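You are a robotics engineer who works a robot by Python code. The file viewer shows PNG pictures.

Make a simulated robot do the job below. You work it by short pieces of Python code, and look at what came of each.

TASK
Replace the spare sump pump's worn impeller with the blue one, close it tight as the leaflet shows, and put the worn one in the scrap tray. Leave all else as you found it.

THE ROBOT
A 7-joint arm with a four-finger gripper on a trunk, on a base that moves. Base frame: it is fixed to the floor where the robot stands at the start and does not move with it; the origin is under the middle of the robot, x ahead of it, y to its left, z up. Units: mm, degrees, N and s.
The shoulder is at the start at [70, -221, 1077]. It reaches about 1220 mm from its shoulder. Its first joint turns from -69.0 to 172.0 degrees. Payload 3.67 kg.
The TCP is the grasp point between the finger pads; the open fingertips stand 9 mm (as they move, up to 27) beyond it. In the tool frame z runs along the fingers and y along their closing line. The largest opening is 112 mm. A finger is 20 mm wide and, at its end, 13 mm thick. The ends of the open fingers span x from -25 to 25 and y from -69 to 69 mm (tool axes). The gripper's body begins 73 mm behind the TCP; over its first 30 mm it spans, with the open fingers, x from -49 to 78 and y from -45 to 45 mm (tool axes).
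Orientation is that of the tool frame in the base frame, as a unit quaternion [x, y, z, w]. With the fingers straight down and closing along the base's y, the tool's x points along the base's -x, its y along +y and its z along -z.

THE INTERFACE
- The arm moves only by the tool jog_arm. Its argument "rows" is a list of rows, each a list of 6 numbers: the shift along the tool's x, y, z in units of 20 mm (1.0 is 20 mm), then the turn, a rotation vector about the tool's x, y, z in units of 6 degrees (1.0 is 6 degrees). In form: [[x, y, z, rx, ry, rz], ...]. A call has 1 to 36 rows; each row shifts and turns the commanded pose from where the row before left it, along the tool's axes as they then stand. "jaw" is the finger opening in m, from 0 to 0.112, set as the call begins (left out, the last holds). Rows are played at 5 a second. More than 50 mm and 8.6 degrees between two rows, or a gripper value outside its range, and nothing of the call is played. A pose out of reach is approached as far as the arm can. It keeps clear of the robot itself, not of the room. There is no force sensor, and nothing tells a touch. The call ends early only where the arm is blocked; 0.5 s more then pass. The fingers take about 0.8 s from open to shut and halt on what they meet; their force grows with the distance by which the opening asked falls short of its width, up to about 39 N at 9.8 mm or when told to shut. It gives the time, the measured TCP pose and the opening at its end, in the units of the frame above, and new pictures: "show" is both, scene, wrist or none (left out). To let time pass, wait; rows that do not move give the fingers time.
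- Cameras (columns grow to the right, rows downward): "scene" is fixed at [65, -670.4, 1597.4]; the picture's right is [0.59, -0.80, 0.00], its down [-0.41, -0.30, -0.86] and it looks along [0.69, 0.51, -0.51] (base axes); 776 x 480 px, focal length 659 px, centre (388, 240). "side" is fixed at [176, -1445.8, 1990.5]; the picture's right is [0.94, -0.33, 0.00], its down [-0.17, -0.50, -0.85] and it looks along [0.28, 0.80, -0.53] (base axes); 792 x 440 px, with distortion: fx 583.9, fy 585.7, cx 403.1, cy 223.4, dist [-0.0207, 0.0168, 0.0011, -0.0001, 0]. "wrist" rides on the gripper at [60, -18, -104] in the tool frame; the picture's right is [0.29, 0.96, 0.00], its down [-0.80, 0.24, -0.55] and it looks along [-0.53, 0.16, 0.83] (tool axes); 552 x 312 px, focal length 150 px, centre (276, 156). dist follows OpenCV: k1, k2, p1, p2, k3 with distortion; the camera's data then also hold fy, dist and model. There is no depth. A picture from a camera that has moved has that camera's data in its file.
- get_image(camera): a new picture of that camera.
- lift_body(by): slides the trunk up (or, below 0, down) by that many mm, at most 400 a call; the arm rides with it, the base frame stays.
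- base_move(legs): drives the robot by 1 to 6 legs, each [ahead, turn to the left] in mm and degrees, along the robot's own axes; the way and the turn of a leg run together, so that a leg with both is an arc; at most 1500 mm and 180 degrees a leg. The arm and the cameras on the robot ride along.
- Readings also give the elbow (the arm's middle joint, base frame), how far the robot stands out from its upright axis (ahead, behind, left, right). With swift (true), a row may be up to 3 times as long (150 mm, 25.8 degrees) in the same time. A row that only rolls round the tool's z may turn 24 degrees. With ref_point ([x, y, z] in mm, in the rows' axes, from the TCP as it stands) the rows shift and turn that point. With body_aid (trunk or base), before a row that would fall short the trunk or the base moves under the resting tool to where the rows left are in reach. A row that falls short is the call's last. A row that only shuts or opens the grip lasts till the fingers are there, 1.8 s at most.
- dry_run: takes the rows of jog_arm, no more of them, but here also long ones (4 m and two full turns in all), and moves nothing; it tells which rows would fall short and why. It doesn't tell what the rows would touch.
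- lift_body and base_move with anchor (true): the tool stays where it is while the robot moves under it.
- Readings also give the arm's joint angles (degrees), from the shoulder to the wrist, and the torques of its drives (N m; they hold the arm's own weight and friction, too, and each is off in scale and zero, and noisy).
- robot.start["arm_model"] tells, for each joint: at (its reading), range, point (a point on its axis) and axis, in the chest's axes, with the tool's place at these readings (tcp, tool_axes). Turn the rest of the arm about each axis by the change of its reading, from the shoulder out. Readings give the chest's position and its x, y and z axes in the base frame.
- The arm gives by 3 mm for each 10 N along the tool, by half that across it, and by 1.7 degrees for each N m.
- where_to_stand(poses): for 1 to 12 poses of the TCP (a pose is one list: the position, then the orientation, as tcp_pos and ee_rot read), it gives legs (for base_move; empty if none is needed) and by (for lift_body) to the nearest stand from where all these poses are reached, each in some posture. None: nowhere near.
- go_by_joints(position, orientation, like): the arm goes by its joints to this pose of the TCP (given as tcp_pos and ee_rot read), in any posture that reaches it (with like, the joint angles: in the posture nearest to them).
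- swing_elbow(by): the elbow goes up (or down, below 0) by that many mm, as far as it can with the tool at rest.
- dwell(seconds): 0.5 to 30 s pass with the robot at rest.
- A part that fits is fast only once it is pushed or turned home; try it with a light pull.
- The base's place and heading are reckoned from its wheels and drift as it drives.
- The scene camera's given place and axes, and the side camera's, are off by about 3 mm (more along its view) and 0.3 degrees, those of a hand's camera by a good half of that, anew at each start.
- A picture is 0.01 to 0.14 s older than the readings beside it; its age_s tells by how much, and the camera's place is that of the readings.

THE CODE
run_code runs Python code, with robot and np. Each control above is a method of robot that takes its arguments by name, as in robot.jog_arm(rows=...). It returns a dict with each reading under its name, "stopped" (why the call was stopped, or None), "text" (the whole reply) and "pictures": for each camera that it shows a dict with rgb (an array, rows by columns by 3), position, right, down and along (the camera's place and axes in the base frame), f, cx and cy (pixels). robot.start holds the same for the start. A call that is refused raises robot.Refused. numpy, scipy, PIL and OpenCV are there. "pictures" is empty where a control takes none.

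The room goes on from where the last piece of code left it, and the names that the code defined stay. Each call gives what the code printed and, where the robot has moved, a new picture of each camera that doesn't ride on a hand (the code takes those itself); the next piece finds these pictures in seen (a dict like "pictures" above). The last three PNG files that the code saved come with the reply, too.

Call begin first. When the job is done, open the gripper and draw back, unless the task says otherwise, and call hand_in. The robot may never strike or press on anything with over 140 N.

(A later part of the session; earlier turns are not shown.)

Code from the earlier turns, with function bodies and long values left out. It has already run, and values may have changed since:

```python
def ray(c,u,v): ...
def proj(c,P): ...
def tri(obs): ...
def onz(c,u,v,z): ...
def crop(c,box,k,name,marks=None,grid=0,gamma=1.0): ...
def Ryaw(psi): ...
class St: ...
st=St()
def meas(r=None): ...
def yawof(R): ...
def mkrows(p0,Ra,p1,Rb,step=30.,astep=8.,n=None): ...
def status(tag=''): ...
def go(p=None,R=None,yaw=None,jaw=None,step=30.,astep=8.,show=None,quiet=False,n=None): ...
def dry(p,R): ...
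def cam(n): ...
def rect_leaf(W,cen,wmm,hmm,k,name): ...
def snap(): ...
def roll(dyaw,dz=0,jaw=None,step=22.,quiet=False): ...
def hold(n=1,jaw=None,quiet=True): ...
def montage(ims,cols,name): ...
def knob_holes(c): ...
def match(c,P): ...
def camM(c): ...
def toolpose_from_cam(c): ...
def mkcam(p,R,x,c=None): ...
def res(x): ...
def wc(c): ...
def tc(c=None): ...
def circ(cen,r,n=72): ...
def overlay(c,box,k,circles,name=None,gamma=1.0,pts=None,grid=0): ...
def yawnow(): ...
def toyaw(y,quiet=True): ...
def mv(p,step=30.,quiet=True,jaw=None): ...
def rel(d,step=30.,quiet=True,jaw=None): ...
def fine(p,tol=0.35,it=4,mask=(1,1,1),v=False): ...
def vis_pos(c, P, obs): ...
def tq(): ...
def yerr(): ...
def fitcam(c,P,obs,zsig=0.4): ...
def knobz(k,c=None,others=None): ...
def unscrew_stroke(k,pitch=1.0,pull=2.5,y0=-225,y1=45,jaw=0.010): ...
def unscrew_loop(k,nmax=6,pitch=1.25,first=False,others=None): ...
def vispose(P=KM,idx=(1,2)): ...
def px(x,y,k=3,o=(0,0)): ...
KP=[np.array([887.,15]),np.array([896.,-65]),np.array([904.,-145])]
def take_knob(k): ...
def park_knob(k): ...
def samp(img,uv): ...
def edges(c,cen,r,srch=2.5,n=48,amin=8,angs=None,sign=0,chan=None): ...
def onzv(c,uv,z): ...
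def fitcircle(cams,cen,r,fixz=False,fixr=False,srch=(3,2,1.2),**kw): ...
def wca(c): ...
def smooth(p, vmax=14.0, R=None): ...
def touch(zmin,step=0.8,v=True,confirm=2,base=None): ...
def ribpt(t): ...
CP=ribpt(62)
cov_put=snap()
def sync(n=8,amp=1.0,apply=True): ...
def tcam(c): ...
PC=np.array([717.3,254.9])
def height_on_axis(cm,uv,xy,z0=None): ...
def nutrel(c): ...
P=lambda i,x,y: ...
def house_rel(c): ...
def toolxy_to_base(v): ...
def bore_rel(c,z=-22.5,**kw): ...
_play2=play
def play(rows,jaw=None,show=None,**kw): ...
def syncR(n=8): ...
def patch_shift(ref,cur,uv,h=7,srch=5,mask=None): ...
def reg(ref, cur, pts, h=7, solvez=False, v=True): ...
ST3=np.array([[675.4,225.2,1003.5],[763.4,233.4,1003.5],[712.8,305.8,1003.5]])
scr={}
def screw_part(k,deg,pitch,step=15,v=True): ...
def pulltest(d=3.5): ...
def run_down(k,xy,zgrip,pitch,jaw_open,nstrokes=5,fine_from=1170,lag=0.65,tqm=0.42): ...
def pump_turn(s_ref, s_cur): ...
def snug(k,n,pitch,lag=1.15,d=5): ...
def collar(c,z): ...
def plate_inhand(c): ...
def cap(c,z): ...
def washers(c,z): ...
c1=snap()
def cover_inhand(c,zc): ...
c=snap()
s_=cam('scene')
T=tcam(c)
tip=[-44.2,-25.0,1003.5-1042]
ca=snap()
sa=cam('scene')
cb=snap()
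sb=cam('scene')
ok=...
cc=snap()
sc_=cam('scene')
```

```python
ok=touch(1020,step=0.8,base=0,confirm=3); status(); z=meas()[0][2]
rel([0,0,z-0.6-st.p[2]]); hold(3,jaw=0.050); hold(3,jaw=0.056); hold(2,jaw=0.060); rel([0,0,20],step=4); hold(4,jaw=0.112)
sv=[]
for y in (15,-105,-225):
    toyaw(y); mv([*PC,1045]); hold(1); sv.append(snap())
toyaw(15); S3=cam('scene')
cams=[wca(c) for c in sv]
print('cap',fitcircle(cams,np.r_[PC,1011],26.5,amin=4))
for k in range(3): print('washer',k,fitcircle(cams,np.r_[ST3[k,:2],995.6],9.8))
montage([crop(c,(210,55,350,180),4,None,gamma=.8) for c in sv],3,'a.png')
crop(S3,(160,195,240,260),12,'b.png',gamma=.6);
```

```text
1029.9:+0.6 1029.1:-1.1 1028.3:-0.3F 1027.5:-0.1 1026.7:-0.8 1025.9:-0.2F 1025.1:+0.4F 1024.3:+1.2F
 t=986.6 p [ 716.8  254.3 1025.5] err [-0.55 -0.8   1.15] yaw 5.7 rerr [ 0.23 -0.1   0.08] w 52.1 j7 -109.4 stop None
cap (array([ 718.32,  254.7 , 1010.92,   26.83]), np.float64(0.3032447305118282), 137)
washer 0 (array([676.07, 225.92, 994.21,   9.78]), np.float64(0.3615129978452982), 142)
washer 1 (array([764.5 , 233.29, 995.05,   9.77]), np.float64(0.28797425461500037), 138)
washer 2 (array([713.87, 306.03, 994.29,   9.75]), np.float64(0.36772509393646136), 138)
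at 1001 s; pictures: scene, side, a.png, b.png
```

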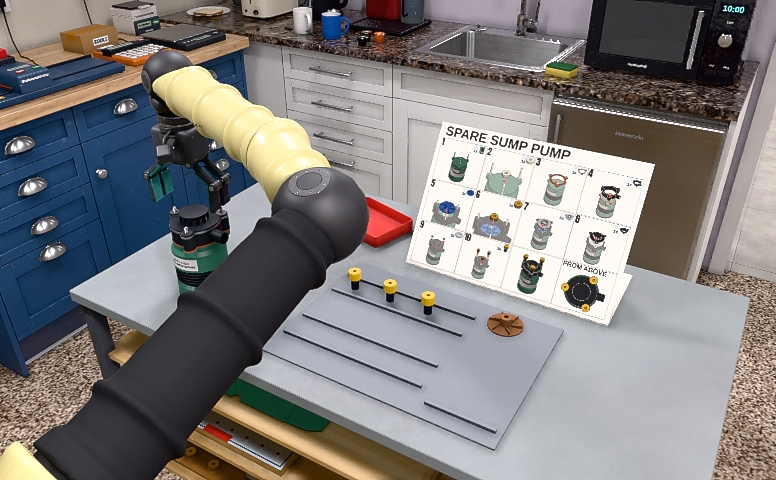

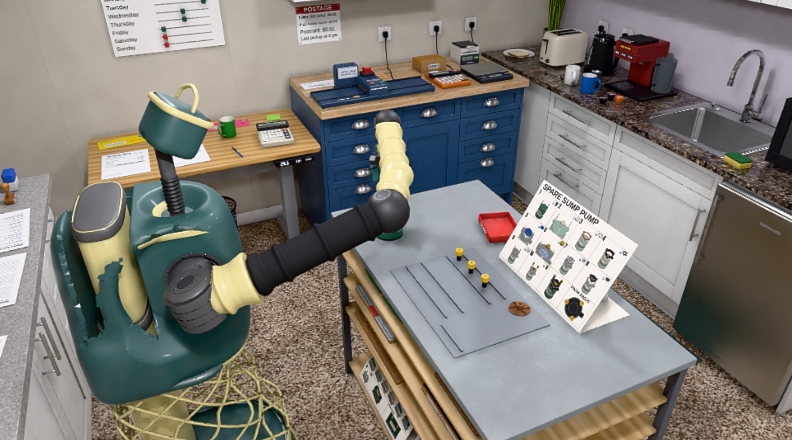

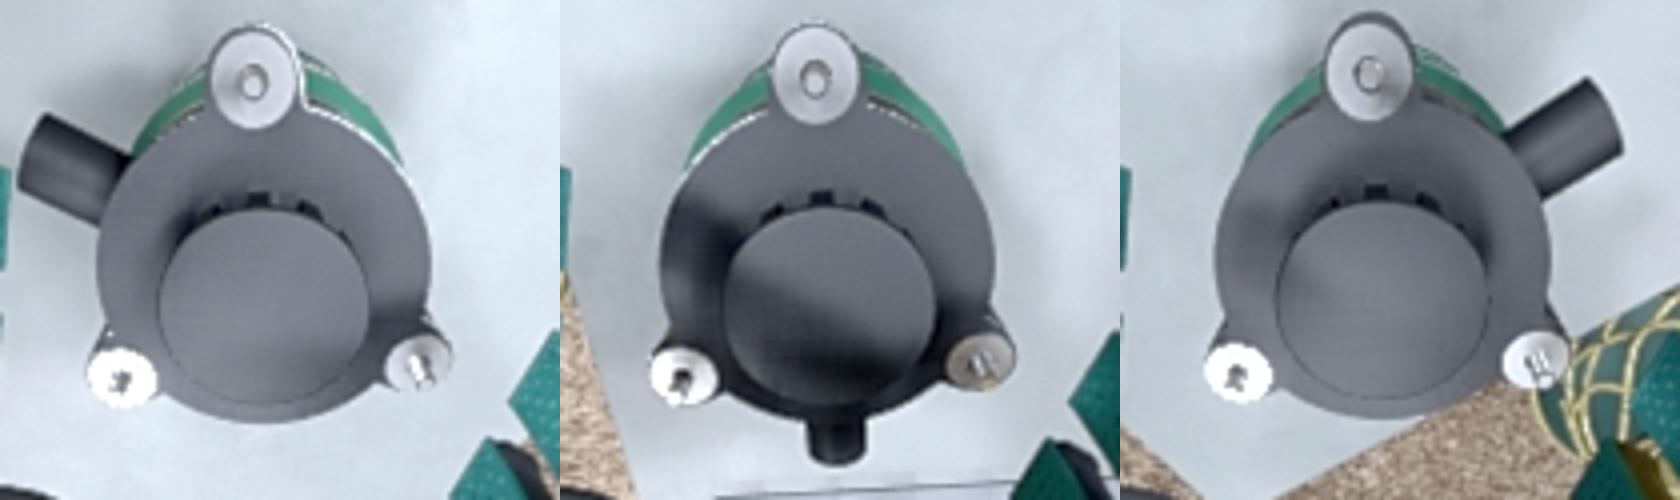

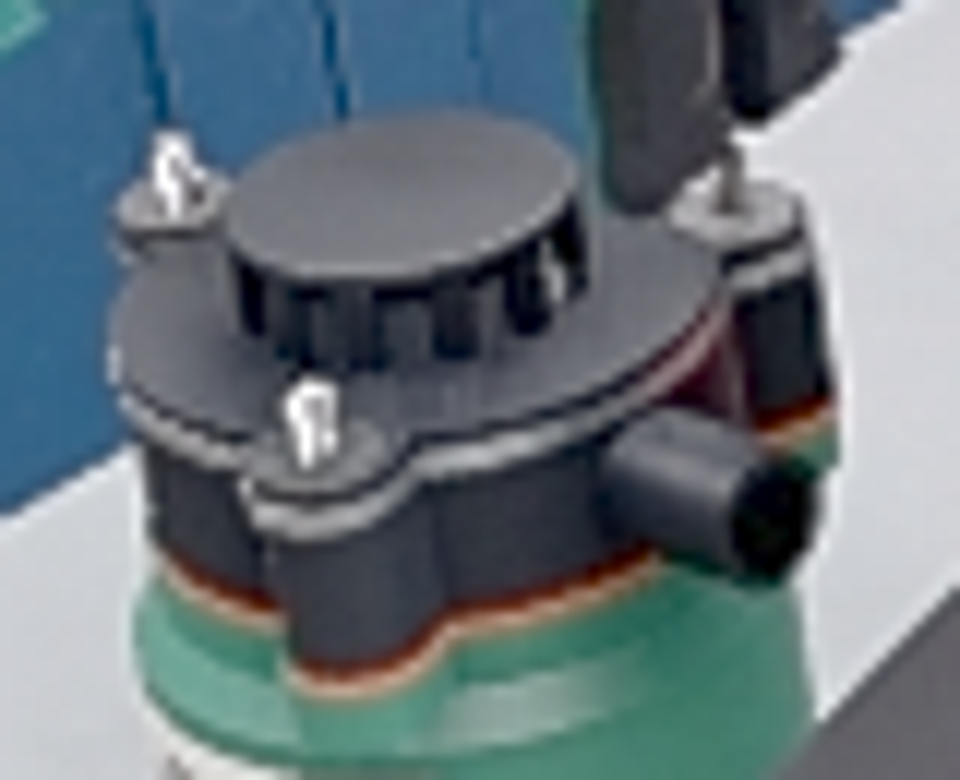

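```python
def hole_near(c,uv):
    h=np.array(knob_holes(c))[:,:2]; d=np.linalg.norm(h-uv,axis=1); return h[d.argmin()],d.min()
def knobtop(c,z): return fitcircle([tcam(c)],[0,0,z],12.3,fixr=True,fixz=True,chan=[.5,.5,-1],sign=-1,angs=np.arange(-70,80,7))[0][:2]
def fetch_knob(k):
    mv([st.p[0],st.p[1],1095]); toyaw(-90); smooth([KP[k][0],KP[k][1],1000],vmax=40); hold(1,jaw=0.045); mv([*KP[k],940]); sync(6)
    mv([*KP[k],918],step=8); hold(2); c=snap(); z=882.0-918
    uv,dd=hole_near(c,proj(tcam(c),[0,0,z])[0]); e=onz(tcam(c),*uv,z); print('offset by hole',e,'by rim',knobtop(c,z))
    assert np.abs(e[:2]).max()<4
    rel(toolxy_to_base(e)); mv([st.p[0],st.p[1],893.6],step=6); hold(2); c0=snap()
    uv,dd=hole_near(c0,proj(tcam(c),[0,0,-11.6])[0]); e=onz(tcam(c),*uv,-11.6); print('offset at grip',e)
    if np.abs(e[:2]).max()>0.6 and np.abs(e[:2]).max()<3: rel(toolxy_to_base(e)*0.8)
    hold(3,jaw=0.028); hold(3,jaw=0.020); hold(3,jaw=0.010); status('grip')
    rel([0,0,40],step=8); hold(1); c1=snap()
    smooth([st.p[0]-30,st.p[1]+40,1110],vmax=35); smooth([*ST3[k,:2],1110],vmax=35); toyaw(45); sync(); mv([*ST3[k,:2],1082],step=8); hold(2); c2=snap()
    T=tcam(c2); w=fitcircle([T],[0,0,995.3-1082],9.8,fixr=True,fixz=True,sign=-1,angs=np.arange(100,261,8))[0]; print('washer in tool frame',w[:2])
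    cs=[([0,0,-11.6],12.3,0),([0,0,-50.3],7,1),([0,0,995.3-1082],9.8,2),([0,0,1003.7-1082],2.2,3)]
    montage([overlay(tcam(x),(245,95,315,165),7,cs[:n],gamma=.7) for x,n in ((c0,2),(c1,2),(c2,4))],3,'a.png')
    return c2
c2=fetch_knob(2)
```

```text
sync [-0.17 -0.1  -2.  ] +- [0.21 0.19 0.37] rot [ 0.16  0.   -0.16]
offset by hole [ -0.02  -0.07 -36.  ] by rim [-0.97 -0.03]
offset at grip [  0.08   0.06 -11.6 ]
grip t=1017.9 p [ 904.3 -145.3  894.3] err [ 0.42 -0.3   0.75] yaw -90.2 rerr [ 0.24 -0.08 -0.16] w 22.4 j7 -47.1 stop None
sync [-0.22 -0.33  1.99] +- [0.19 0.23 0.3 ] rot [-0.03 -0.01 -0.18]
washer in tool frame [-0.42 -1.01]
at 1034 s; pictures: scene, side, a.png
```

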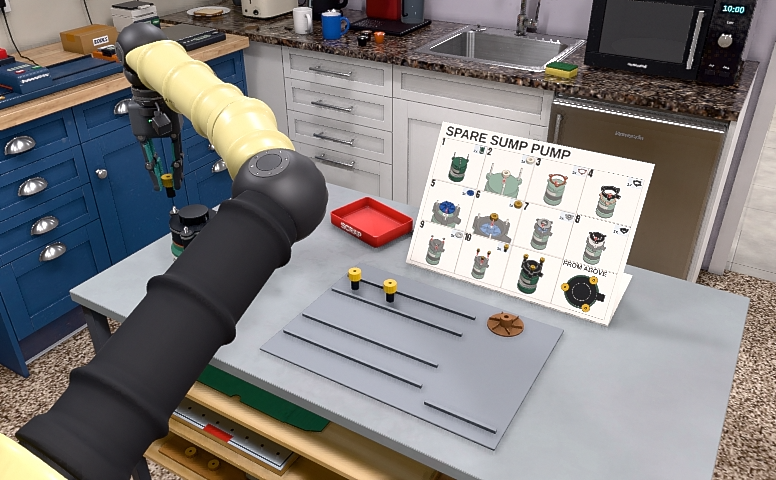

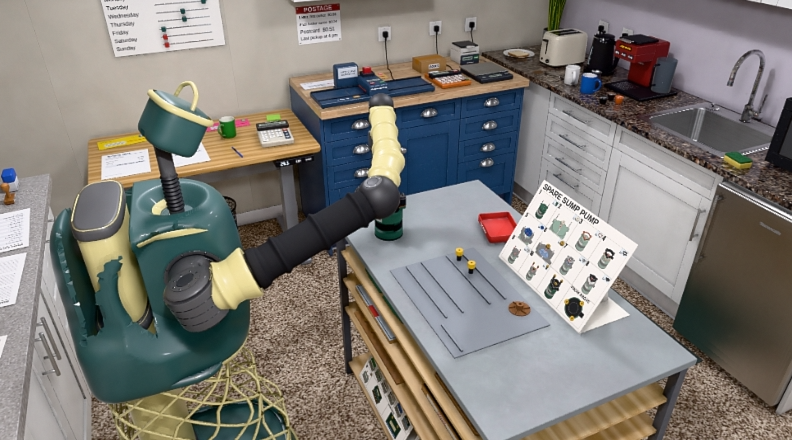

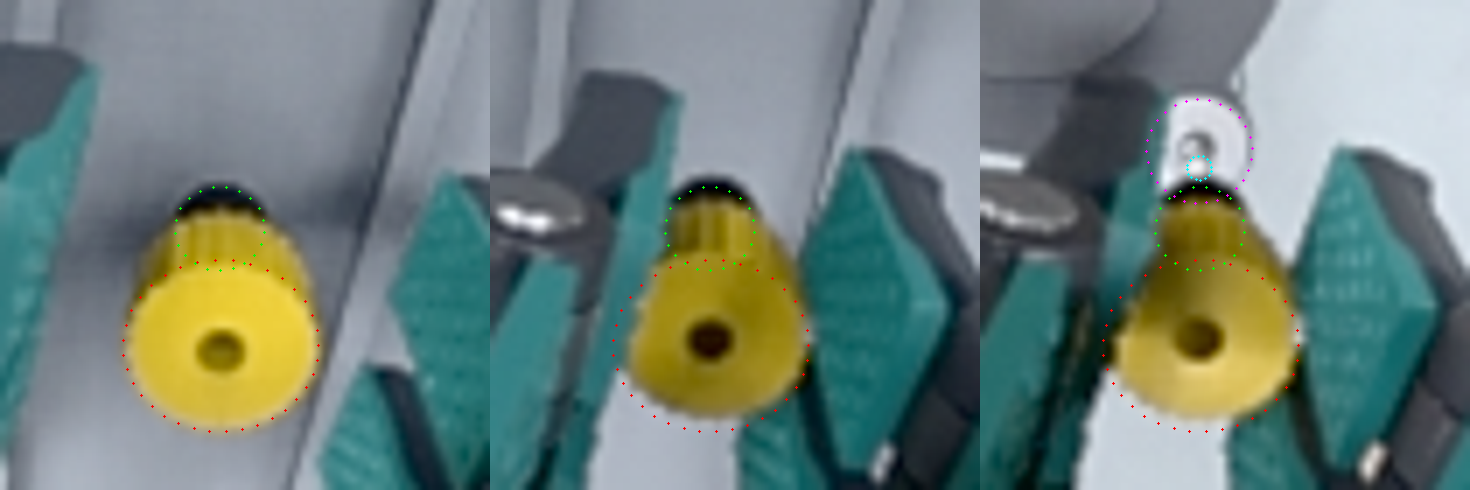

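```python
def start_knob(k):
    mv([st.p[0],st.p[1],1059],step=4); hold(1)
    ok=touch(1044,step=0.8,base=0,confirm=3); z=meas()[0][2]; status('touch')
    return z
def catch_knob(k,z):
    rel([0,0,z-1.3-st.p[2]]); scr[k]=0
    for i in range(3): screw_part(k,90,1.0)
    return pulltest()
z=start_knob(2); c=snap()
if z<1053.0: print('caught',catch_knob(2,z))
montage([crop(x,(225,75,335,185),5,None,gamma=.7) for x in (c,snap())],2,'a.png')
```

```text
1058.2:-0.2 1057.4:-1.0 1056.6:-0.3F 1055.8:+0.9 1055.0:+1.7F 1054.2:+1.6 1053.4:+2.3F 1052.6:-0.5 1051.8:+0.3F 1051.0:+1.1F 1050.2:+1.9F
touch t=1039.7 p [ 713.8  305.8 1052.1] err [1.04 0.02 1.86] yaw 44.8 rerr [-0.27 -0.24 -0.23] w 22.3 j7 -148.2 stop None
  screwed 90 yaw -45 yerr 0.23 tq7 0.26 e [ 1.14 -0.08  1.36] w 22.3
  screwed 180 yaw -135 yerr 0.28 tq7 0.13 e [ 1.04 -0.18  1.36] w 22.3
  screwed 270 yaw -225 yerr -0.03 tq7 0.08 e [0.64 0.72 1.46] w 22.3
  pull: rose [ 0.  -0.1  0. ]
caught True
at 1046 s; pictures: scene, side, a.png
```

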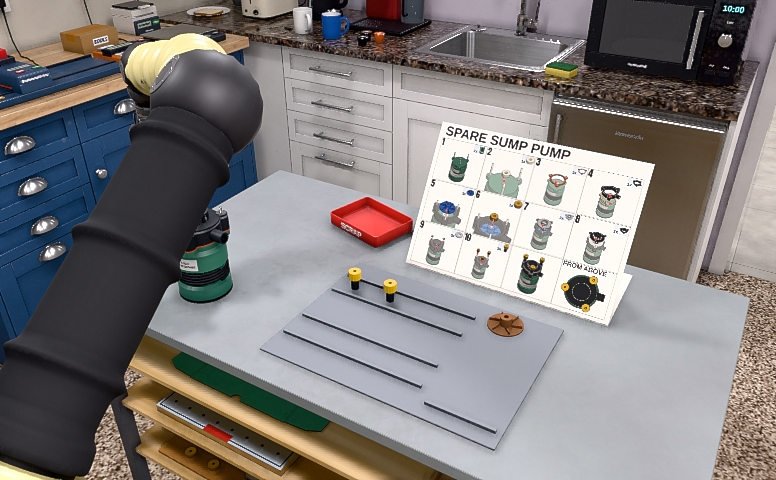

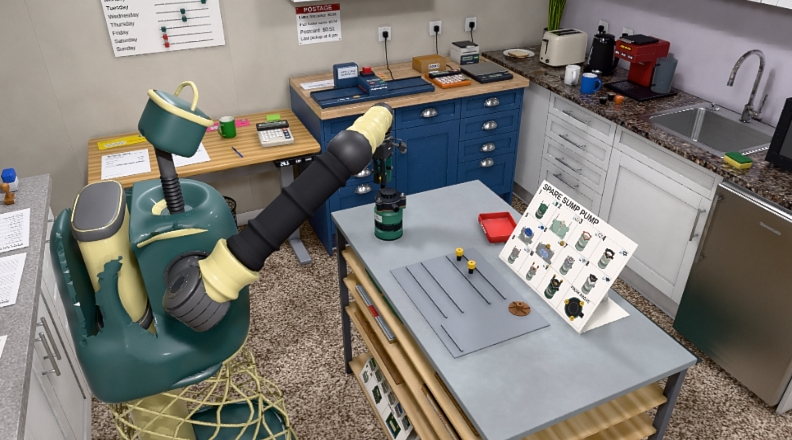

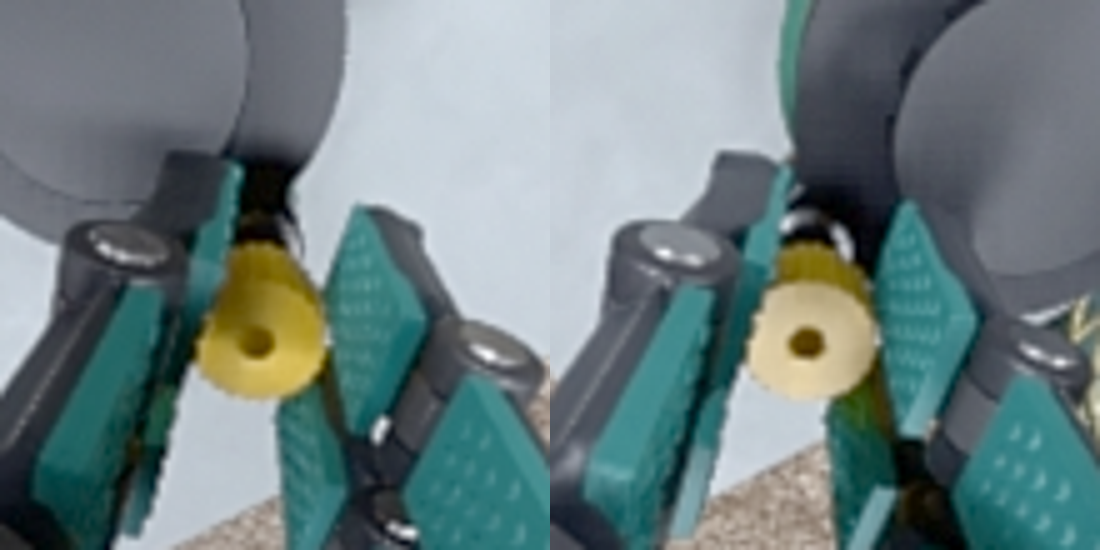

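```python
KXY={2:np.array([713.3,305.9])}
hold(3,jaw=0.04)
print(run_down(2,KXY[2],lambda s:max(1046.5,1050.5-1.0*s/360),1.0,0.04,nstrokes=6,fine_from=1260,lag=0.55,tqm=0.5))
roll(0.5,quiet=True); hold(3,jaw=0.020); hold(3,jaw=0.04); cz=snap(); rel([0,0,45],step=15)
ST3[:,:2]=[[675.6,225.4],[763.8,233.4],[713.3,305.9]]
c2=fetch_knob(1)
```

```text
315:-0.11/0.21 360:0.23/0.24 405:0.32/0.17 450:0.03/0.11 495:0.23/-0.04 540:-0.39/0.03
585:-0.00/-0.10 630:0.44/0.16 675:-0.08/0.09 720:-0.08/0.10 765:-0.11/0.05 810:0.08/0.20
855:0.11/0.24 900:-0.03/0.11 945:-0.08/0.36 990:0.03/0.12 1035:0.34/0.10 1080:0.08/0.12
1125:-0.00/0.13 1170:-0.28/0.07 1215:0.16/0.12 1260:0.03/0.10 1270:0.28/0.08 1280:0.07/0.18 1290:0.06/0.27 1300:0.27/0.20 1310:0.19/0.14 1320:0.18/0.12 1330:0.18/0.13 1340:0.34/0.23 1350:0.33/0.23
1360:0.38/0.38 1370:0.43/0.30 1380:0.17/0.30 1390:0.39/0.16 1400:0.30/0.26 1410:0.64/0.28
torque rise
True
sync [ 0.95  1.14 -0.04] +- [0.08 0.07 0.21] rot [0.08 0.08 0.49]
offset by hole [  0.17  -0.61 -36.  ] by rim [-0.84 -0.72]
offset at grip [  0.61  -0.83 -11.6 ]
grip t=1128.7 p [895.8 -67.  893.6] err [ 1.08 -1.32  0.  ] yaw -89.9 rerr [0.08 0.08 0.08] w 21.9 j7 -41.8 stop None
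sync [-0.87 -1.35  0.09] +- [0.17 0.32 0.37] rot [0.11 0.04 0.03]
washer in tool frame [0.54 0.81]
at 1144 s; pictures: scene, side, a.png
```

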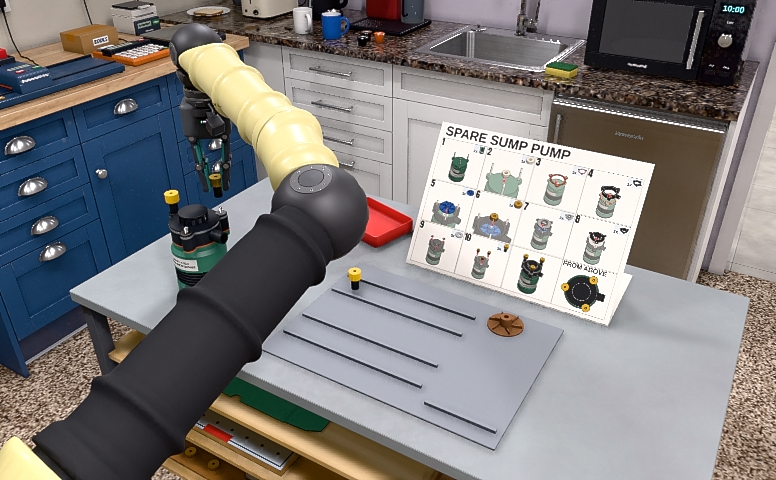

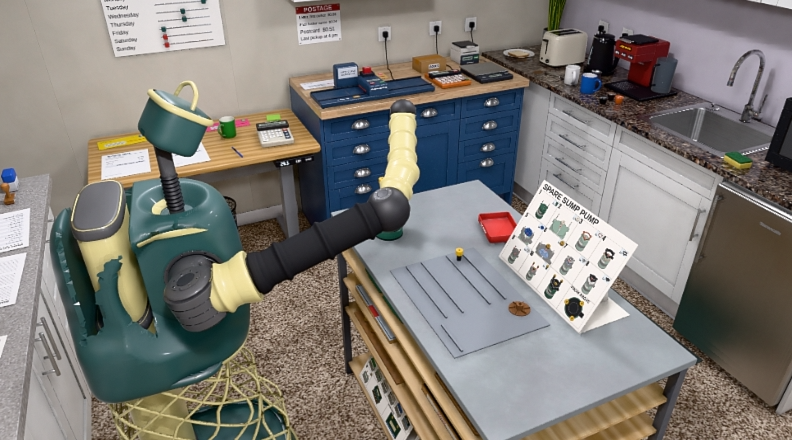

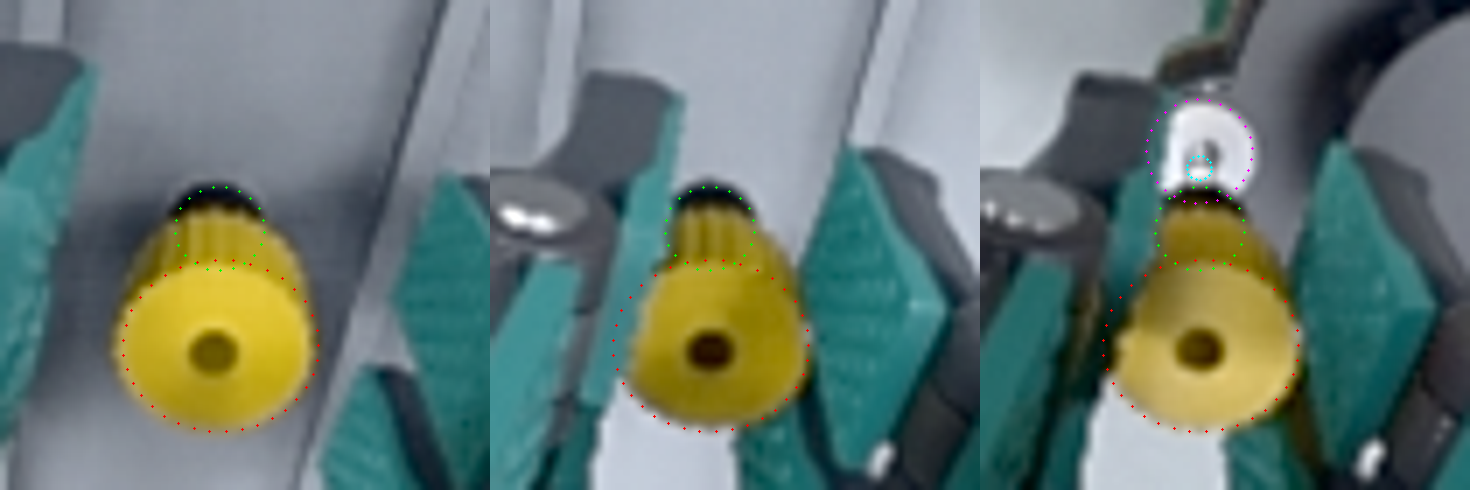

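```python
rel(toolxy_to_base([0.5,0.3]))
z=start_knob(1); c=snap()
if z<1052.0:
    ok=catch_knob(1,z); print('caught',ok)
    if ok:
        KXY[1]=(st.p[:2]+meas()[0][:2])/2; print(KXY[1]); hold(3,jaw=0.04)
        print(run_down(1,KXY[1],lambda s:max(1046.5,1050.5-1.0*s/360),1.0,0.04,nstrokes=6,fine_from=1260,lag=0.55,tqm=0.5))
montage([crop(x,(225,75,335,185),5,None,gamma=.7) for x in (c,snap())],2,'a.png')
```

```text
1058.2:-1.0 1057.4:-0.1F 1056.6:-1.0 1055.8:-1.5 1055.0:-0.9 1054.2:-0.2F 1053.4:-0.4 1052.6:+0.2F 1051.8:-1.6 1051.0:-0.8F 1050.2:+0.0F 1049.4:+0.8F
touch t=1151.2 p [ 763.4  234.2 1050.2] err [-0.45  0.24  0.81] yaw 45.2 rerr [-0.11 -0.04  0.18] w 21.6 j7 -154.1 stop None
  screwed 90 yaw -45 yerr 0.18 tq7 0.08 e [-0.55  0.44  1.41] w 21.6
  screwed 180 yaw -135 yerr -0.08 tq7 0.12 e [-0.35  0.34  1.41] w 21.6
  screwed 270 yaw -225 yerr -0.18 tq7 0.25 e [-0.15 -0.46  1.01] w 21.6
  pull: rose [0.1 0.  0. ]
caught True
[763.78 233.73]
315:0.11/0.24 360:-0.03/0.17 405:-0.00/0.20 450:-0.08/0.25 495:-0.23/-0.03 540:-0.03/0.22
585:0.11/0.10 630:-0.03/0.11 675:0.16/0.01 720:0.43/0.15 765:-0.11/0.16 810:-0.03/0.10
855:-0.00/0.13 900:-0.03/0.08 945:0.16/0.15 990:-0.33/-0.09 1035:-0.00/0.01 1080:0.23/0.27
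1125:0.23/0.10 1170:0.08/0.02 1215:-0.16/0.07 1260:-0.08/0.11 1270:0.17/0.00 1280:0.29/0.22 1290:0.29/0.25 1300:0.04/0.12 1310:0.30/0.18 1320:0.18/0.08 1330:0.40/0.05 1340:0.20/0.26 1350:0.18/0.17
1360:0.75/0.29
torque rise
True
at 1216 s; pictures: scene, side, a.png
```

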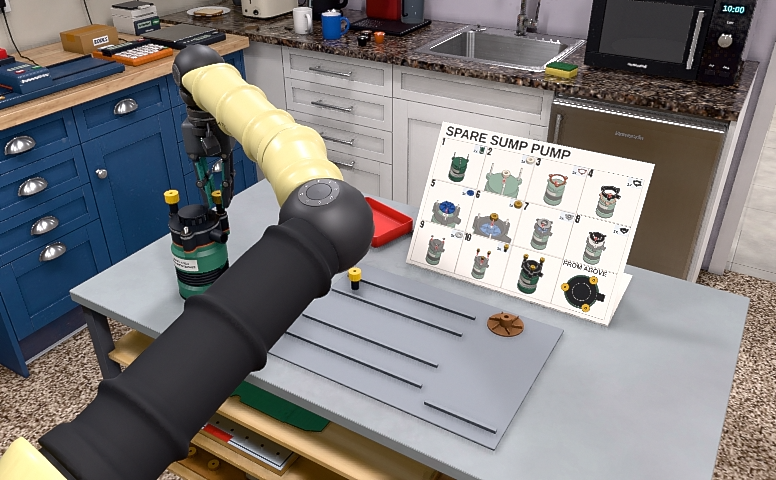

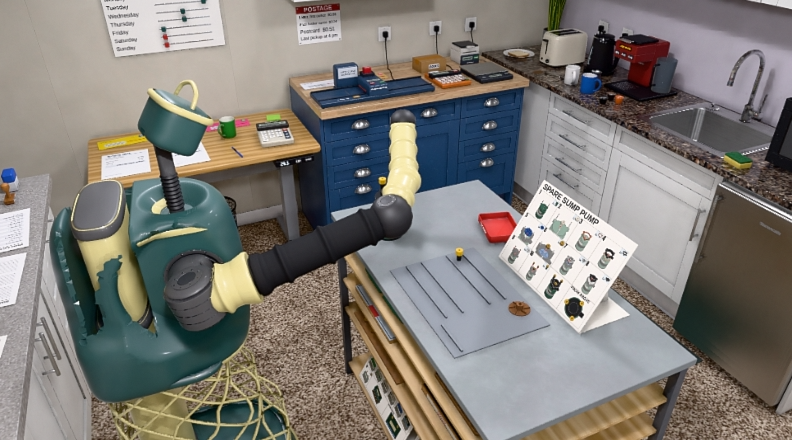

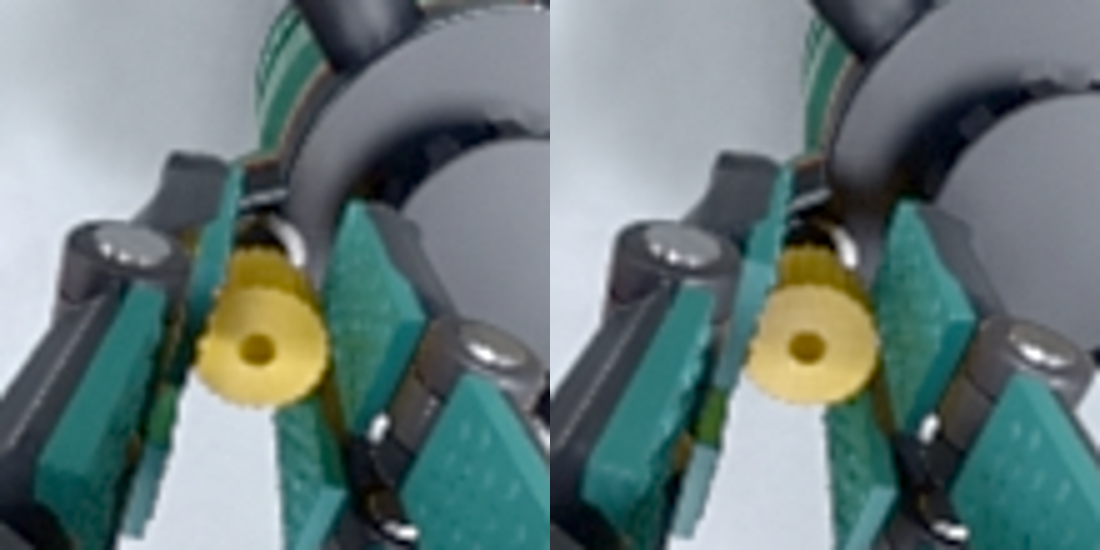

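```python
roll(0.4,quiet=True); hold(3,jaw=0.020); hold(3,jaw=0.04); rel([0,0,45],step=15)
KP[0]=np.array([887.,13.9])
c2=fetch_knob(0)
```

```text
sync [ 1.12  1.02 -1.  ] +- [0.15 0.33 0.34] rot [-0.   -0.16  0.16]
offset by hole [  0.48   1.18 -36.  ] by rim [-0.55  1.09]
offset at grip [  1.01  -0.65 -11.6 ]
grip t=1236.1 p [887.6  14.3 892.1] err [-0.07  1.72 -1.48] yaw -89.8 rerr [ 0.08 -0.08  0.16] w 22.1 j7 -37.3 stop None
sync [-1.2  -0.25  0.38] +- [0.19 0.15 0.16] rot [ 0.26 -0.02  0.03]
washer in tool frame [1.82 1.02]
at 1250 s; pictures: scene, side, a.png
```

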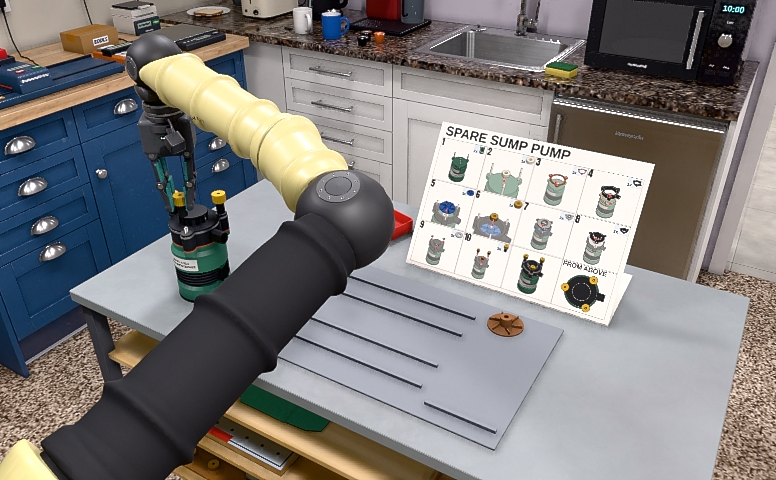

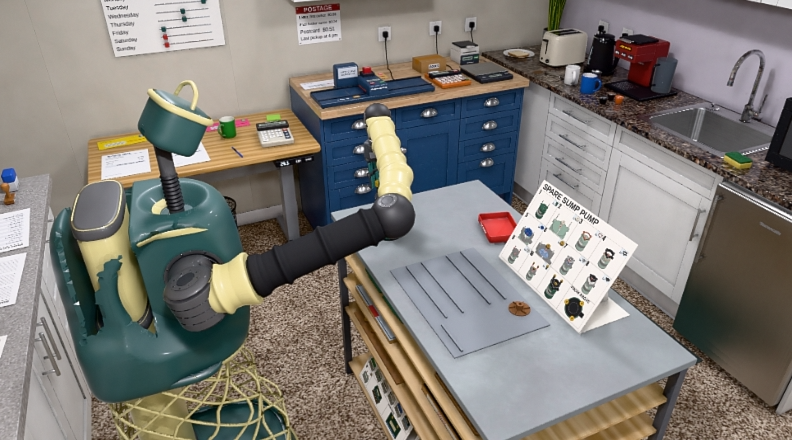

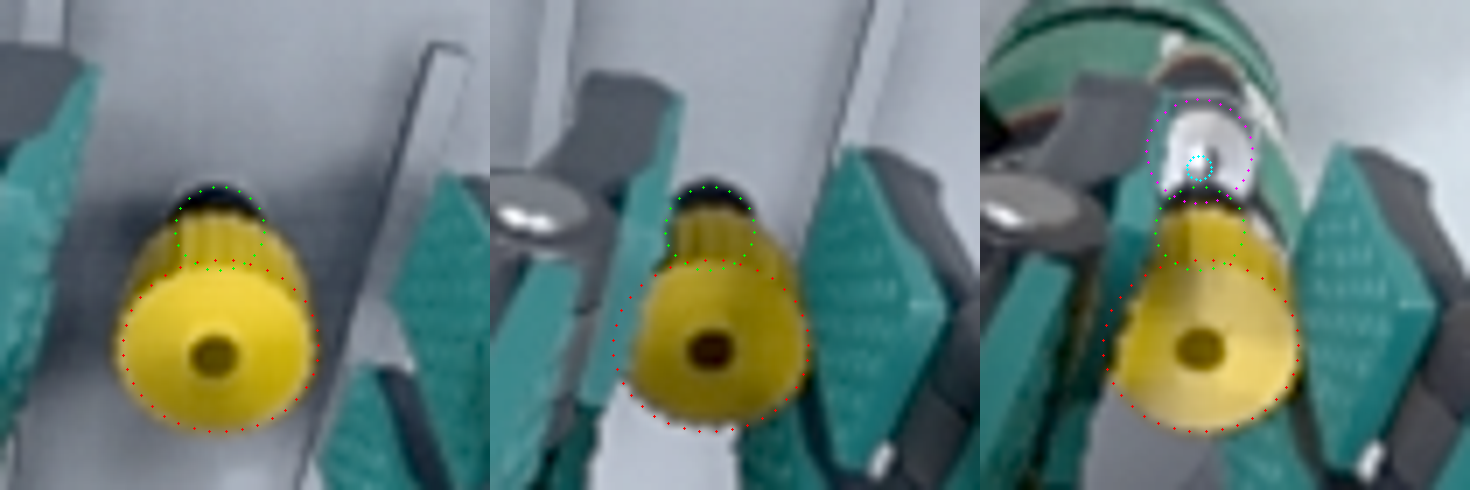

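```python
rel(toolxy_to_base([1.0,0.45]))
z=start_knob(0); c=snap()
if z<1052.0:
    ok=catch_knob(0,z); print('caught',ok)
    if ok:
        KXY[0]=(st.p[:2]+meas()[0][:2])/2; print(KXY[0]); hold(3,jaw=0.04)
        print(run_down(0,KXY[0],lambda s:max(1046.5,1050.5-1.0*s/360),1.0,0.04,nstrokes=6,fine_from=1260,lag=0.55,tqm=0.5))
montage([crop(x,(225,75,335,185),5,None,gamma=.7) for x in (c,snap())],2,'a.png')
```

```text
1058.2:+0.3 1057.4:-0.6 1056.6:+0.2 1055.8:-0.3 1055.0:-0.2 1054.2:-0.1 1053.4:+0.4 1052.6:+1.4F 1051.8:-0.6 1051.0:+0.4F 1050.2:-0.6 1049.4:+0.2F 1048.6:+1.0F 1047.8:+1.8F
touch t=1258.7 p [ 676.1  227.7 1049.6] err [0.14 1.26 1.84] yaw 45.0 rerr [ 0.26 -0.02  0.03] w 22.1 j7 -143.1 stop None
  screwed 90 yaw -45 yerr -0.03 tq7 0.29 e [0.24 1.16 1.44] w 22.1
  screwed 180 yaw -135 yerr 0.13 tq7 -0.02 e [0.14 1.16 1.44] w 22.1
  screwed 270 yaw -225 yerr -0.18 tq7 0.22 e [-0.36 -0.14  1.44] w 22.1
  pull: rose [0.1 0.  0. ]
caught True
[675.83 226.37]
315:0.23/0.05 360:0.33/0.13 405:0.16/0.11 450:0.28/0.02 495:0.23/0.12 540:0.18/0.18
585:0.11/0.14 630:0.18/0.12 675:-0.00/-0.01 720:0.18/0.06 765:0.11/0.11 810:0.23/0.09
855:0.34/0.14 900:0.33/0.14 945:0.08/0.22 990:0.28/0.21 1035:-0.11/0.09 1080:0.08/0.18
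1125:0.34/0.10 1170:0.23/0.08 1215:-0.00/-0.09 1260:0.54/0.14 1270:0.17/0.22 1280:0.65/0.15
torque rise
True
at 1312 s; pictures: scene, side, a.png
```

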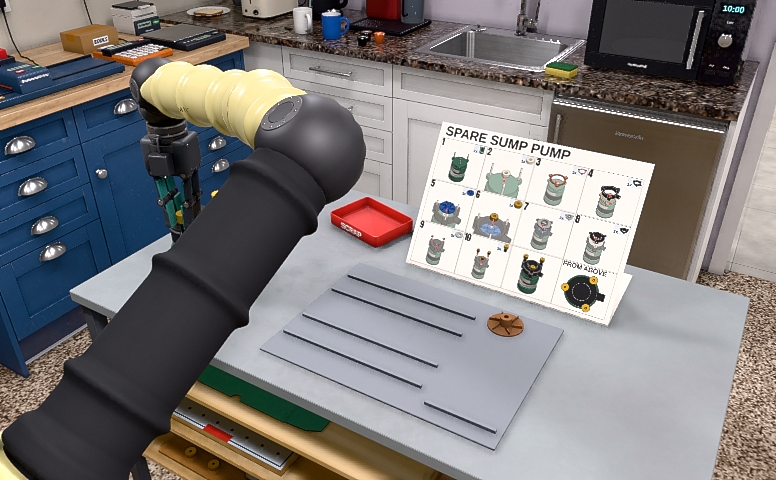

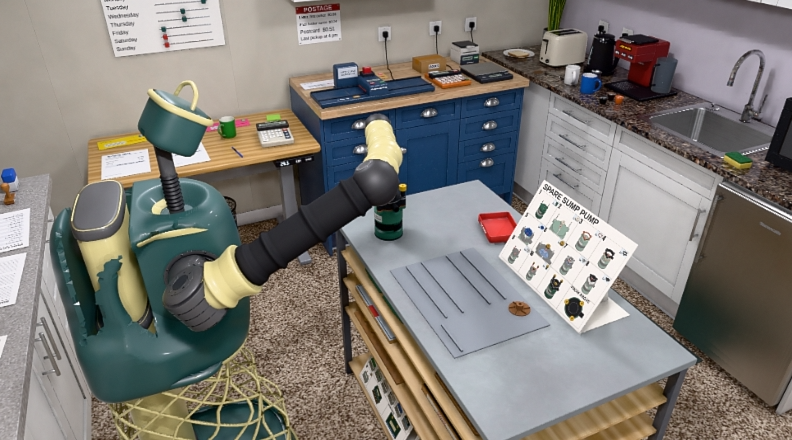

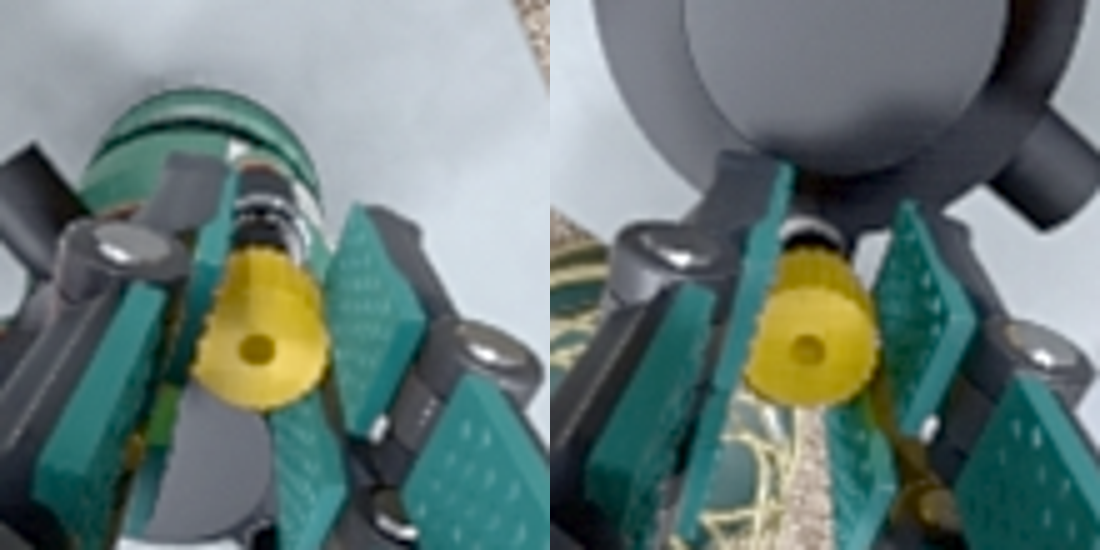

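```python
def tighten(k,maxdeg=1560,target=0.85):
    toyaw(55); mv([*KXY[k],1046.0],step=8)
    B=[];TB=[]
    for i in range(5): roll(-2,quiet=True); B.append(yerr()); TB.append(tq()[6])
    b=np.mean(B); tb=np.mean(TB); print('baseline lag %.2f tq %.2f'%(b,tb))
    hold(4,jaw=0.010); L=[];Tq=[];log=[]; s0=cam('scene'); done=False
    while scr[k]<maxdeg and yawnow()>-220:
        d=10 if scr[k]<1400 else 5
        ye,t7=screw_part(k,d,0.0,step=5,v=False); L.append(ye-b); Tq.append(t7-tb)
        sh,sc=patch_shift(s0,cam('scene'),(219,198),h=6,srch=3) if k!=1 else patch_shift(s0,cam('scene'),(172,197),h=6,srch=3)
        log.append('%d:%.2f/%.2f%s'%(scr[k],L[-1],Tq[-1],'(%.1f)'%np.abs(sh).max() if sc>.9 else ''))
        if len(L)>=3 and np.mean(L[-3:])>target: done=True; break
        if sc>0.95 and np.abs(sh).max()>0.8: print('pump moves'); break
    print(' '.join(log)); c=snap()
    roll(max(0,min(L[-1],1.0)),quiet=True); hold(3,jaw=0.020); hold(3,jaw=0.04)
    return done,c
hold(3,jaw=0.020); hold(3,jaw=0.04)
ok,cA_=tighten(0); print(ok)
overlay(wca(cA_),(160,20,380,200),4,[(np.r_[KXY[i],1034.3],12.3,0) for i in range(3)],'a.png',gamma=.8);
```

```text
baseline lag 0.28 tq 0.09
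1290:-0.01/0.12(0.0) 1300:0.01/0.07(0.0) 1310:-0.11/0.04(0.0) 1320:-0.01/0.12(0.0) 1330:-0.10/0.05(0.0) 1340:-0.10/0.02(0.0) 1350:0.34/0.16(0.0) 1360:-0.09/0.15(0.0) 1370:0.30/0.22(0.0) 1380:-0.05/0.02(0.0) 1390:0.45/0.23(0.0) 1400:0.24/0.20(0.0) 1405:0.43/0.38(0.0) 1410:0.23/0.18(0.0) 1415:0.53/0.20(0.0) 1420:0.42/0.27(0.0) 1425:0.15/0.10(0.0) 1430:0.59/0.35(0.0) 1435:0.34/0.26(0.1) 1440:0.63/0.32(0.1) 1445:0.23/0.15(0.1) 1450:0.77/0.21(0.1) 1455:0.28/0.35(0.1) 1460:0.36/0.35(0.1) 1465:0.43/0.20 1470:0.61/0.21 1475:0.68/0.33 1480:0.73/0.17 1485:0.45/0.23 1490:0.59/0.17 1495:0.74/0.22 1500:0.45/0.41 1505:0.63/0.28 1510:0.59/0.17 1515:0.65/0.32 1520:0.47/0.27 1525:0.38/0.15 1530:1.53/0.71 1535:0.64/0.50
True
at 1347 s; pictures: scene, side, a.png
```

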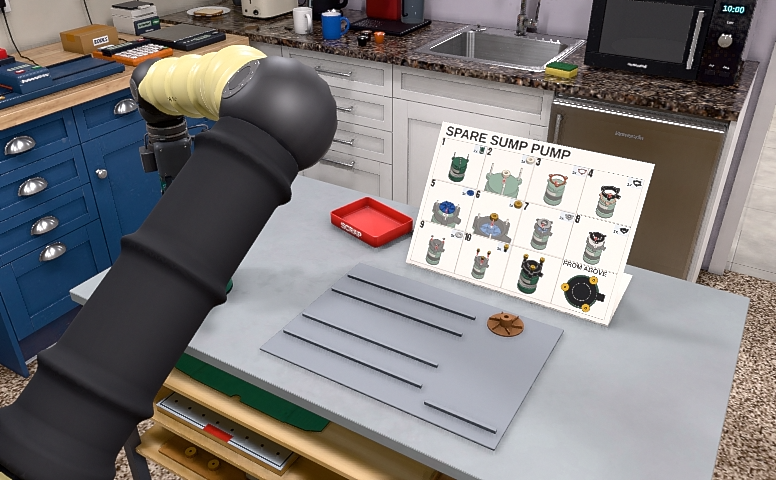

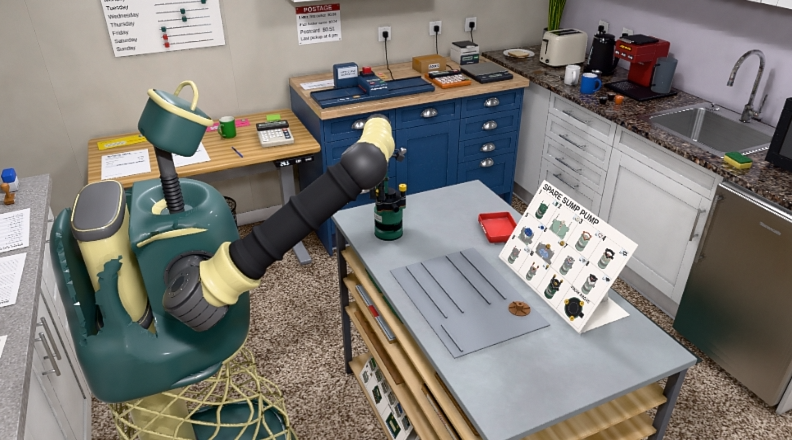

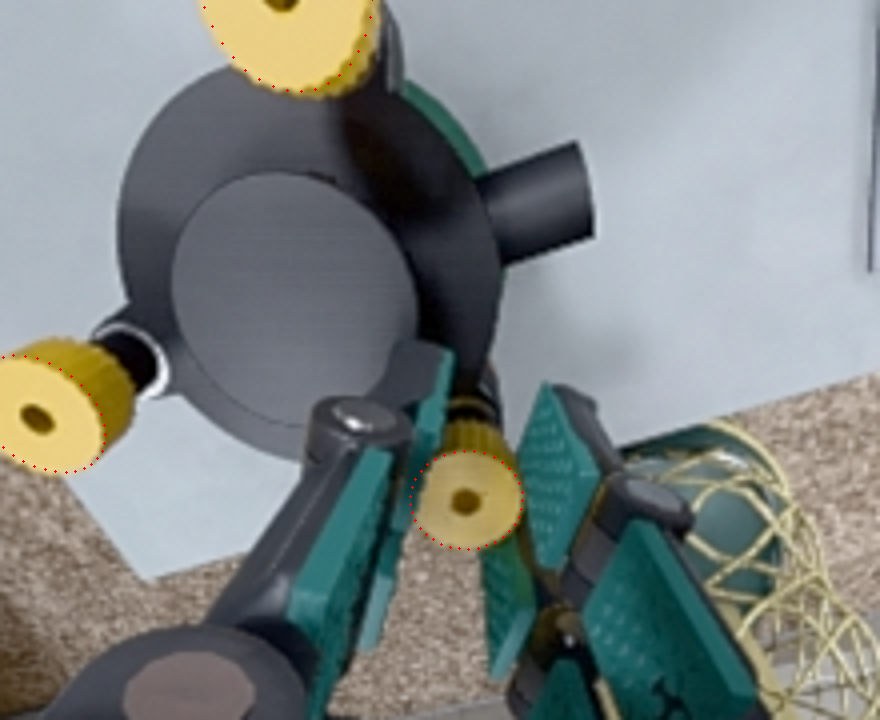

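```python
def lagrun(n,d,k=None,imgs=None):
    L=[];Tq=[]
    for i in range(n):
        roll(d,step=3,quiet=True); L.append(yerr()); Tq.append(tq()[6])
        if k is not None: scr[k]-=d
        if imgs is not None: imgs.append(snap())
    return np.array(L),np.array(Tq)
toyaw(-40); mv([*KXY[0],1046.0])
Lb,Tb=lagrun(8,2); print('free ccw',Lb.mean(),Tb.mean())
Lc,Tc_=lagrun(8,-2); print('free cw',Lc.mean(),Tc_.mean())
hold(4,jaw=0.010); scr[0]=1530
L,T_=lagrun(12,3,0); print('loosen lag',L-Lb.mean(),'\n tq',T_-Tb.mean())
im=[]
L,T_=lagrun(16,-3,0,im); print('retighten lag',L-Lc.mean(),'\n tq',T_-Tc_.mean(),'\n w',[c['w'] for c in im],scr[0])
montage([crop(c,(258,115,296,160),6,None,gamma=.8) for c in im[4:]],6,'a.png')
```

```text
free ccw 0.24366738160361484 0.14500000000000002
free cw 0.347879994793848 0.02625
loosen lag [-0.69 -0.79 -0.57 -0.48 -0.43 -0.73 -0.47 -0.57 -0.34 -0.8  -0.58 -0.37] 
 tq [-0.23 -0.07 -0.21 -0.24 -0.17 -0.24 -0.32 -0.48 -0.26 -0.14 -0.11 -0.22]
MISMATCH [-0.46  0.66  1.04] 2.510234984313667 clock: 1371.4
tcp_pos: [675.4, 227.0, 1047.0]
ee_rot: [0.346, 0.938, 0.001, -0.001]
gripper_width: 22.1
joint angles: [108.6, 6.3, 88.6, 86.9, 108.5, 91.5, -58.6]
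joint torques: [51.03, 4.51, 17.39, -6.28, 0.13, -0.06, 1.15]
elbow: [564.9, -241.6, 1242.2]
joints allow a turn about the tool's z of: [260.0, -110.0]
trunk travel left (down, up): [-525.0, 315.0]
robot x, y, heading: [1.9, -1.4, -0.1]
stands out: [725.0, 280.0, 300.0, 311.0]
chest position: [-0.4, -0.9, 1077.7]
chest axes: [[1.0, 0.0001, -0.0002], [-0.0001, 1.0, 0.0001], [0.0002, -0.0001, 1.0]]
Traceback (most recent call last):
  File "code76", line 15, in <module>
    L,T_=lagrun(16,-3,0,im); print('retighten lag',L-Lc.mean(),'\n tq',T_-Tc_.mean(),'\n w',[c['w'] for c in im],scr[0])
         ~~~~~~^^^^^^^^^^^^
  File "code76", line 5, in lagrun
    roll(d,step=3,quiet=True); L.append(yerr()); Tq.append(tq()[6])
    ~~~~^^^^^^^^^^^^^^^^^^^^^
  File "code8", line 10, in roll
    r=play([[0,0,-dz/n/20,0,0,-dyaw/n/6]]*n,jaw)
  File "code50", line 10, in play
    print('MISMATCH',p-st.p,a,r['text']); raise RuntimeError('mismatch')
                                          ^^^^^^^^^^^^^^^^^^^^^^^^^^^^^^
RuntimeError: mismatch
at 1371 s; pictures: scene, side
```

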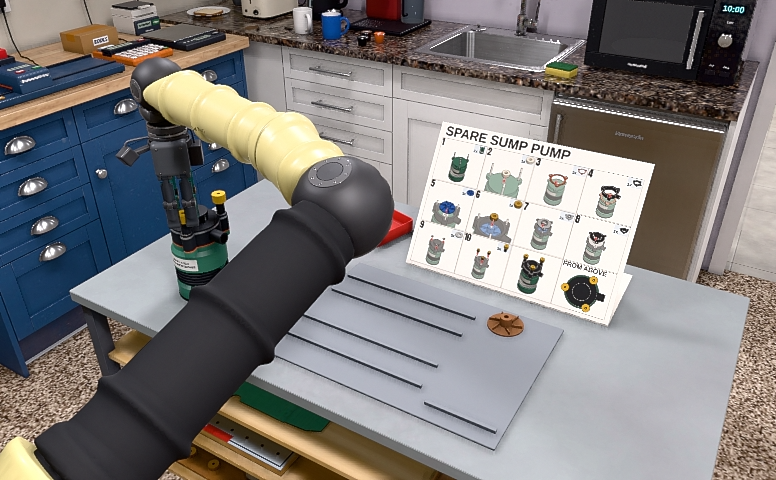

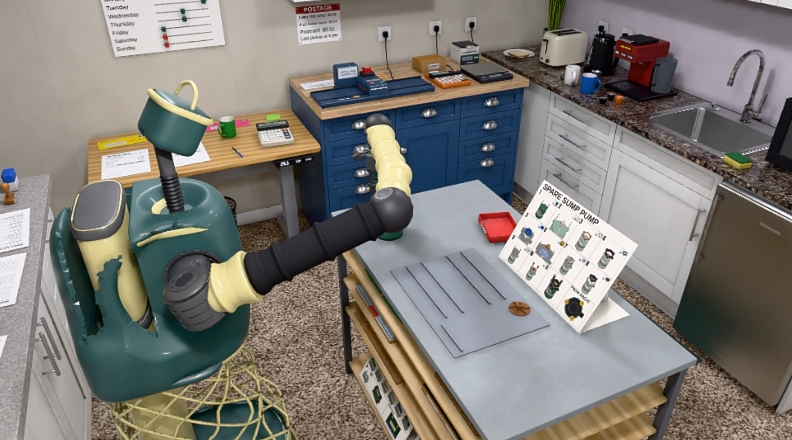

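```python
_play2([[0,0,0,0,0,-2.1/6]]); status('unloaded'); hold(3,jaw=0.020); hold(3,jaw=0.04); rel([0,0,45],step=15)
def tighten_stop(k,maxdeg=1600):
    toyaw(48); mv([*KXY[k],1091]); mv([*KXY[k],1046.0],step=8); hold(1); c=snap()
    uv,dd=hole_near(c,proj(tcam(c),[0,0,-11.7])[0]); print('offset',onz(tcam(c),*uv,-11.7)[:2])
    B=[];TB=[]
    for i in range(5): roll(-2,quiet=True); B.append(yerr()); TB.append(tq()[6])
    b=np.mean(B); tb=np.mean(TB); print('baseline lag %.2f tq %.2f'%(b,tb))
    hold(4,jaw=0.010); log=[]; done=False
    while scr[k]<maxdeg and yawnow()>-222:
        d=10 if scr[k]<1480 else 2
        n=int(np.ceil(d/5)); _play2([[0,0,0,0,0,d/n/6]]*n); scr[k]+=d
        L=yerr()-b; t=tq()[6]-tb; log.append('%d:%.2f/%.2f'%(scr[k],L,t))
        if L>1.15 and t>0.45: done=True; break
    print(' '.join(log)); c=snap()
    _play2([[0,0,0,0,0,-max(0,min(L,3))/6]]); hold(3,jaw=0.020); hold(3,jaw=0.04); rel([0,0,45],step=15)
    return done,c
ok,cC_=tighten_stop(2); print(ok)
ok,cB_=tighten_stop(1); print(ok)
montage([overlay(wca(c),(160,20,380,200),3,[(np.r_[KXY[i],1034.3],12.3,0) for i in range(3)],gamma=.8) for c in (cC_,cB_)],2,'a.png')
```

```text
unloaded t=1371.9 p [ 675.4  227.  1047. ] err [-0.46  0.66  1.04] yaw -40.5 rerr [0.15 0.07 0.4 ] w 22.1 j7 -58.7 stop None
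offset [-0.53 -0.84]
baseline lag 0.41 tq 0.04
1420:0.41/0.22 1430:0.48/0.23 1440:0.08/0.19 1450:0.56/0.27 1460:0.34/0.32 1470:0.39/0.34 1480:0.63/0.30 1482:0.35/0.25 1484:0.42/0.29 1486:0.39/0.38 1488:0.58/0.36 1490:0.48/0.30 1492:0.52/0.38 1494:0.56/0.23 1496:0.30/0.30 1498:0.41/0.23 1500:0.41/0.45 1502:0.51/0.17 1504:0.31/0.20 1506:0.36/0.22 1508:0.36/0.33 1510:0.51/0.33 1512:0.40/0.43 1514:0.34/0.28 1516:0.34/0.42 1518:0.37/0.37 1520:0.30/0.35 1522:0.68/0.26 1524:0.70/0.40 1526:0.66/0.25 1528:0.46/0.29 1530:1.57/0.85
True
offset [-0.06  0.54]
baseline lag 0.24 tq 0.12
1370:0.00/0.04 1380:0.07/0.06 1390:0.14/0.02 1400:0.50/0.03 1410:0.17/0.16 1420:0.67/0.23 1430:0.33/0.20 1440:0.54/0.03 1450:0.43/0.22 1460:0.43/0.24 1470:0.25/0.21 1480:0.36/0.16 1482:0.57/0.27 1484:0.63/0.24 1486:0.68/0.01 1488:0.57/0.19 1490:0.47/0.17 1492:0.85/0.29 1494:0.82/0.03 1496:0.47/0.24 1498:0.68/0.34 1500:0.64/0.21 1502:0.37/0.29 1504:0.81/0.21 1506:0.77/0.18 1508:0.55/0.24 1510:0.73/0.33 1512:0.76/0.13 1514:0.60/0.31 1516:0.95/0.37 1518:0.94/0.15 1520:0.84/0.29 1522:0.58/0.20 1524:1.05/0.34 1526:1.61/0.72
True
at 1437 s; pictures: scene, side, a.png
```

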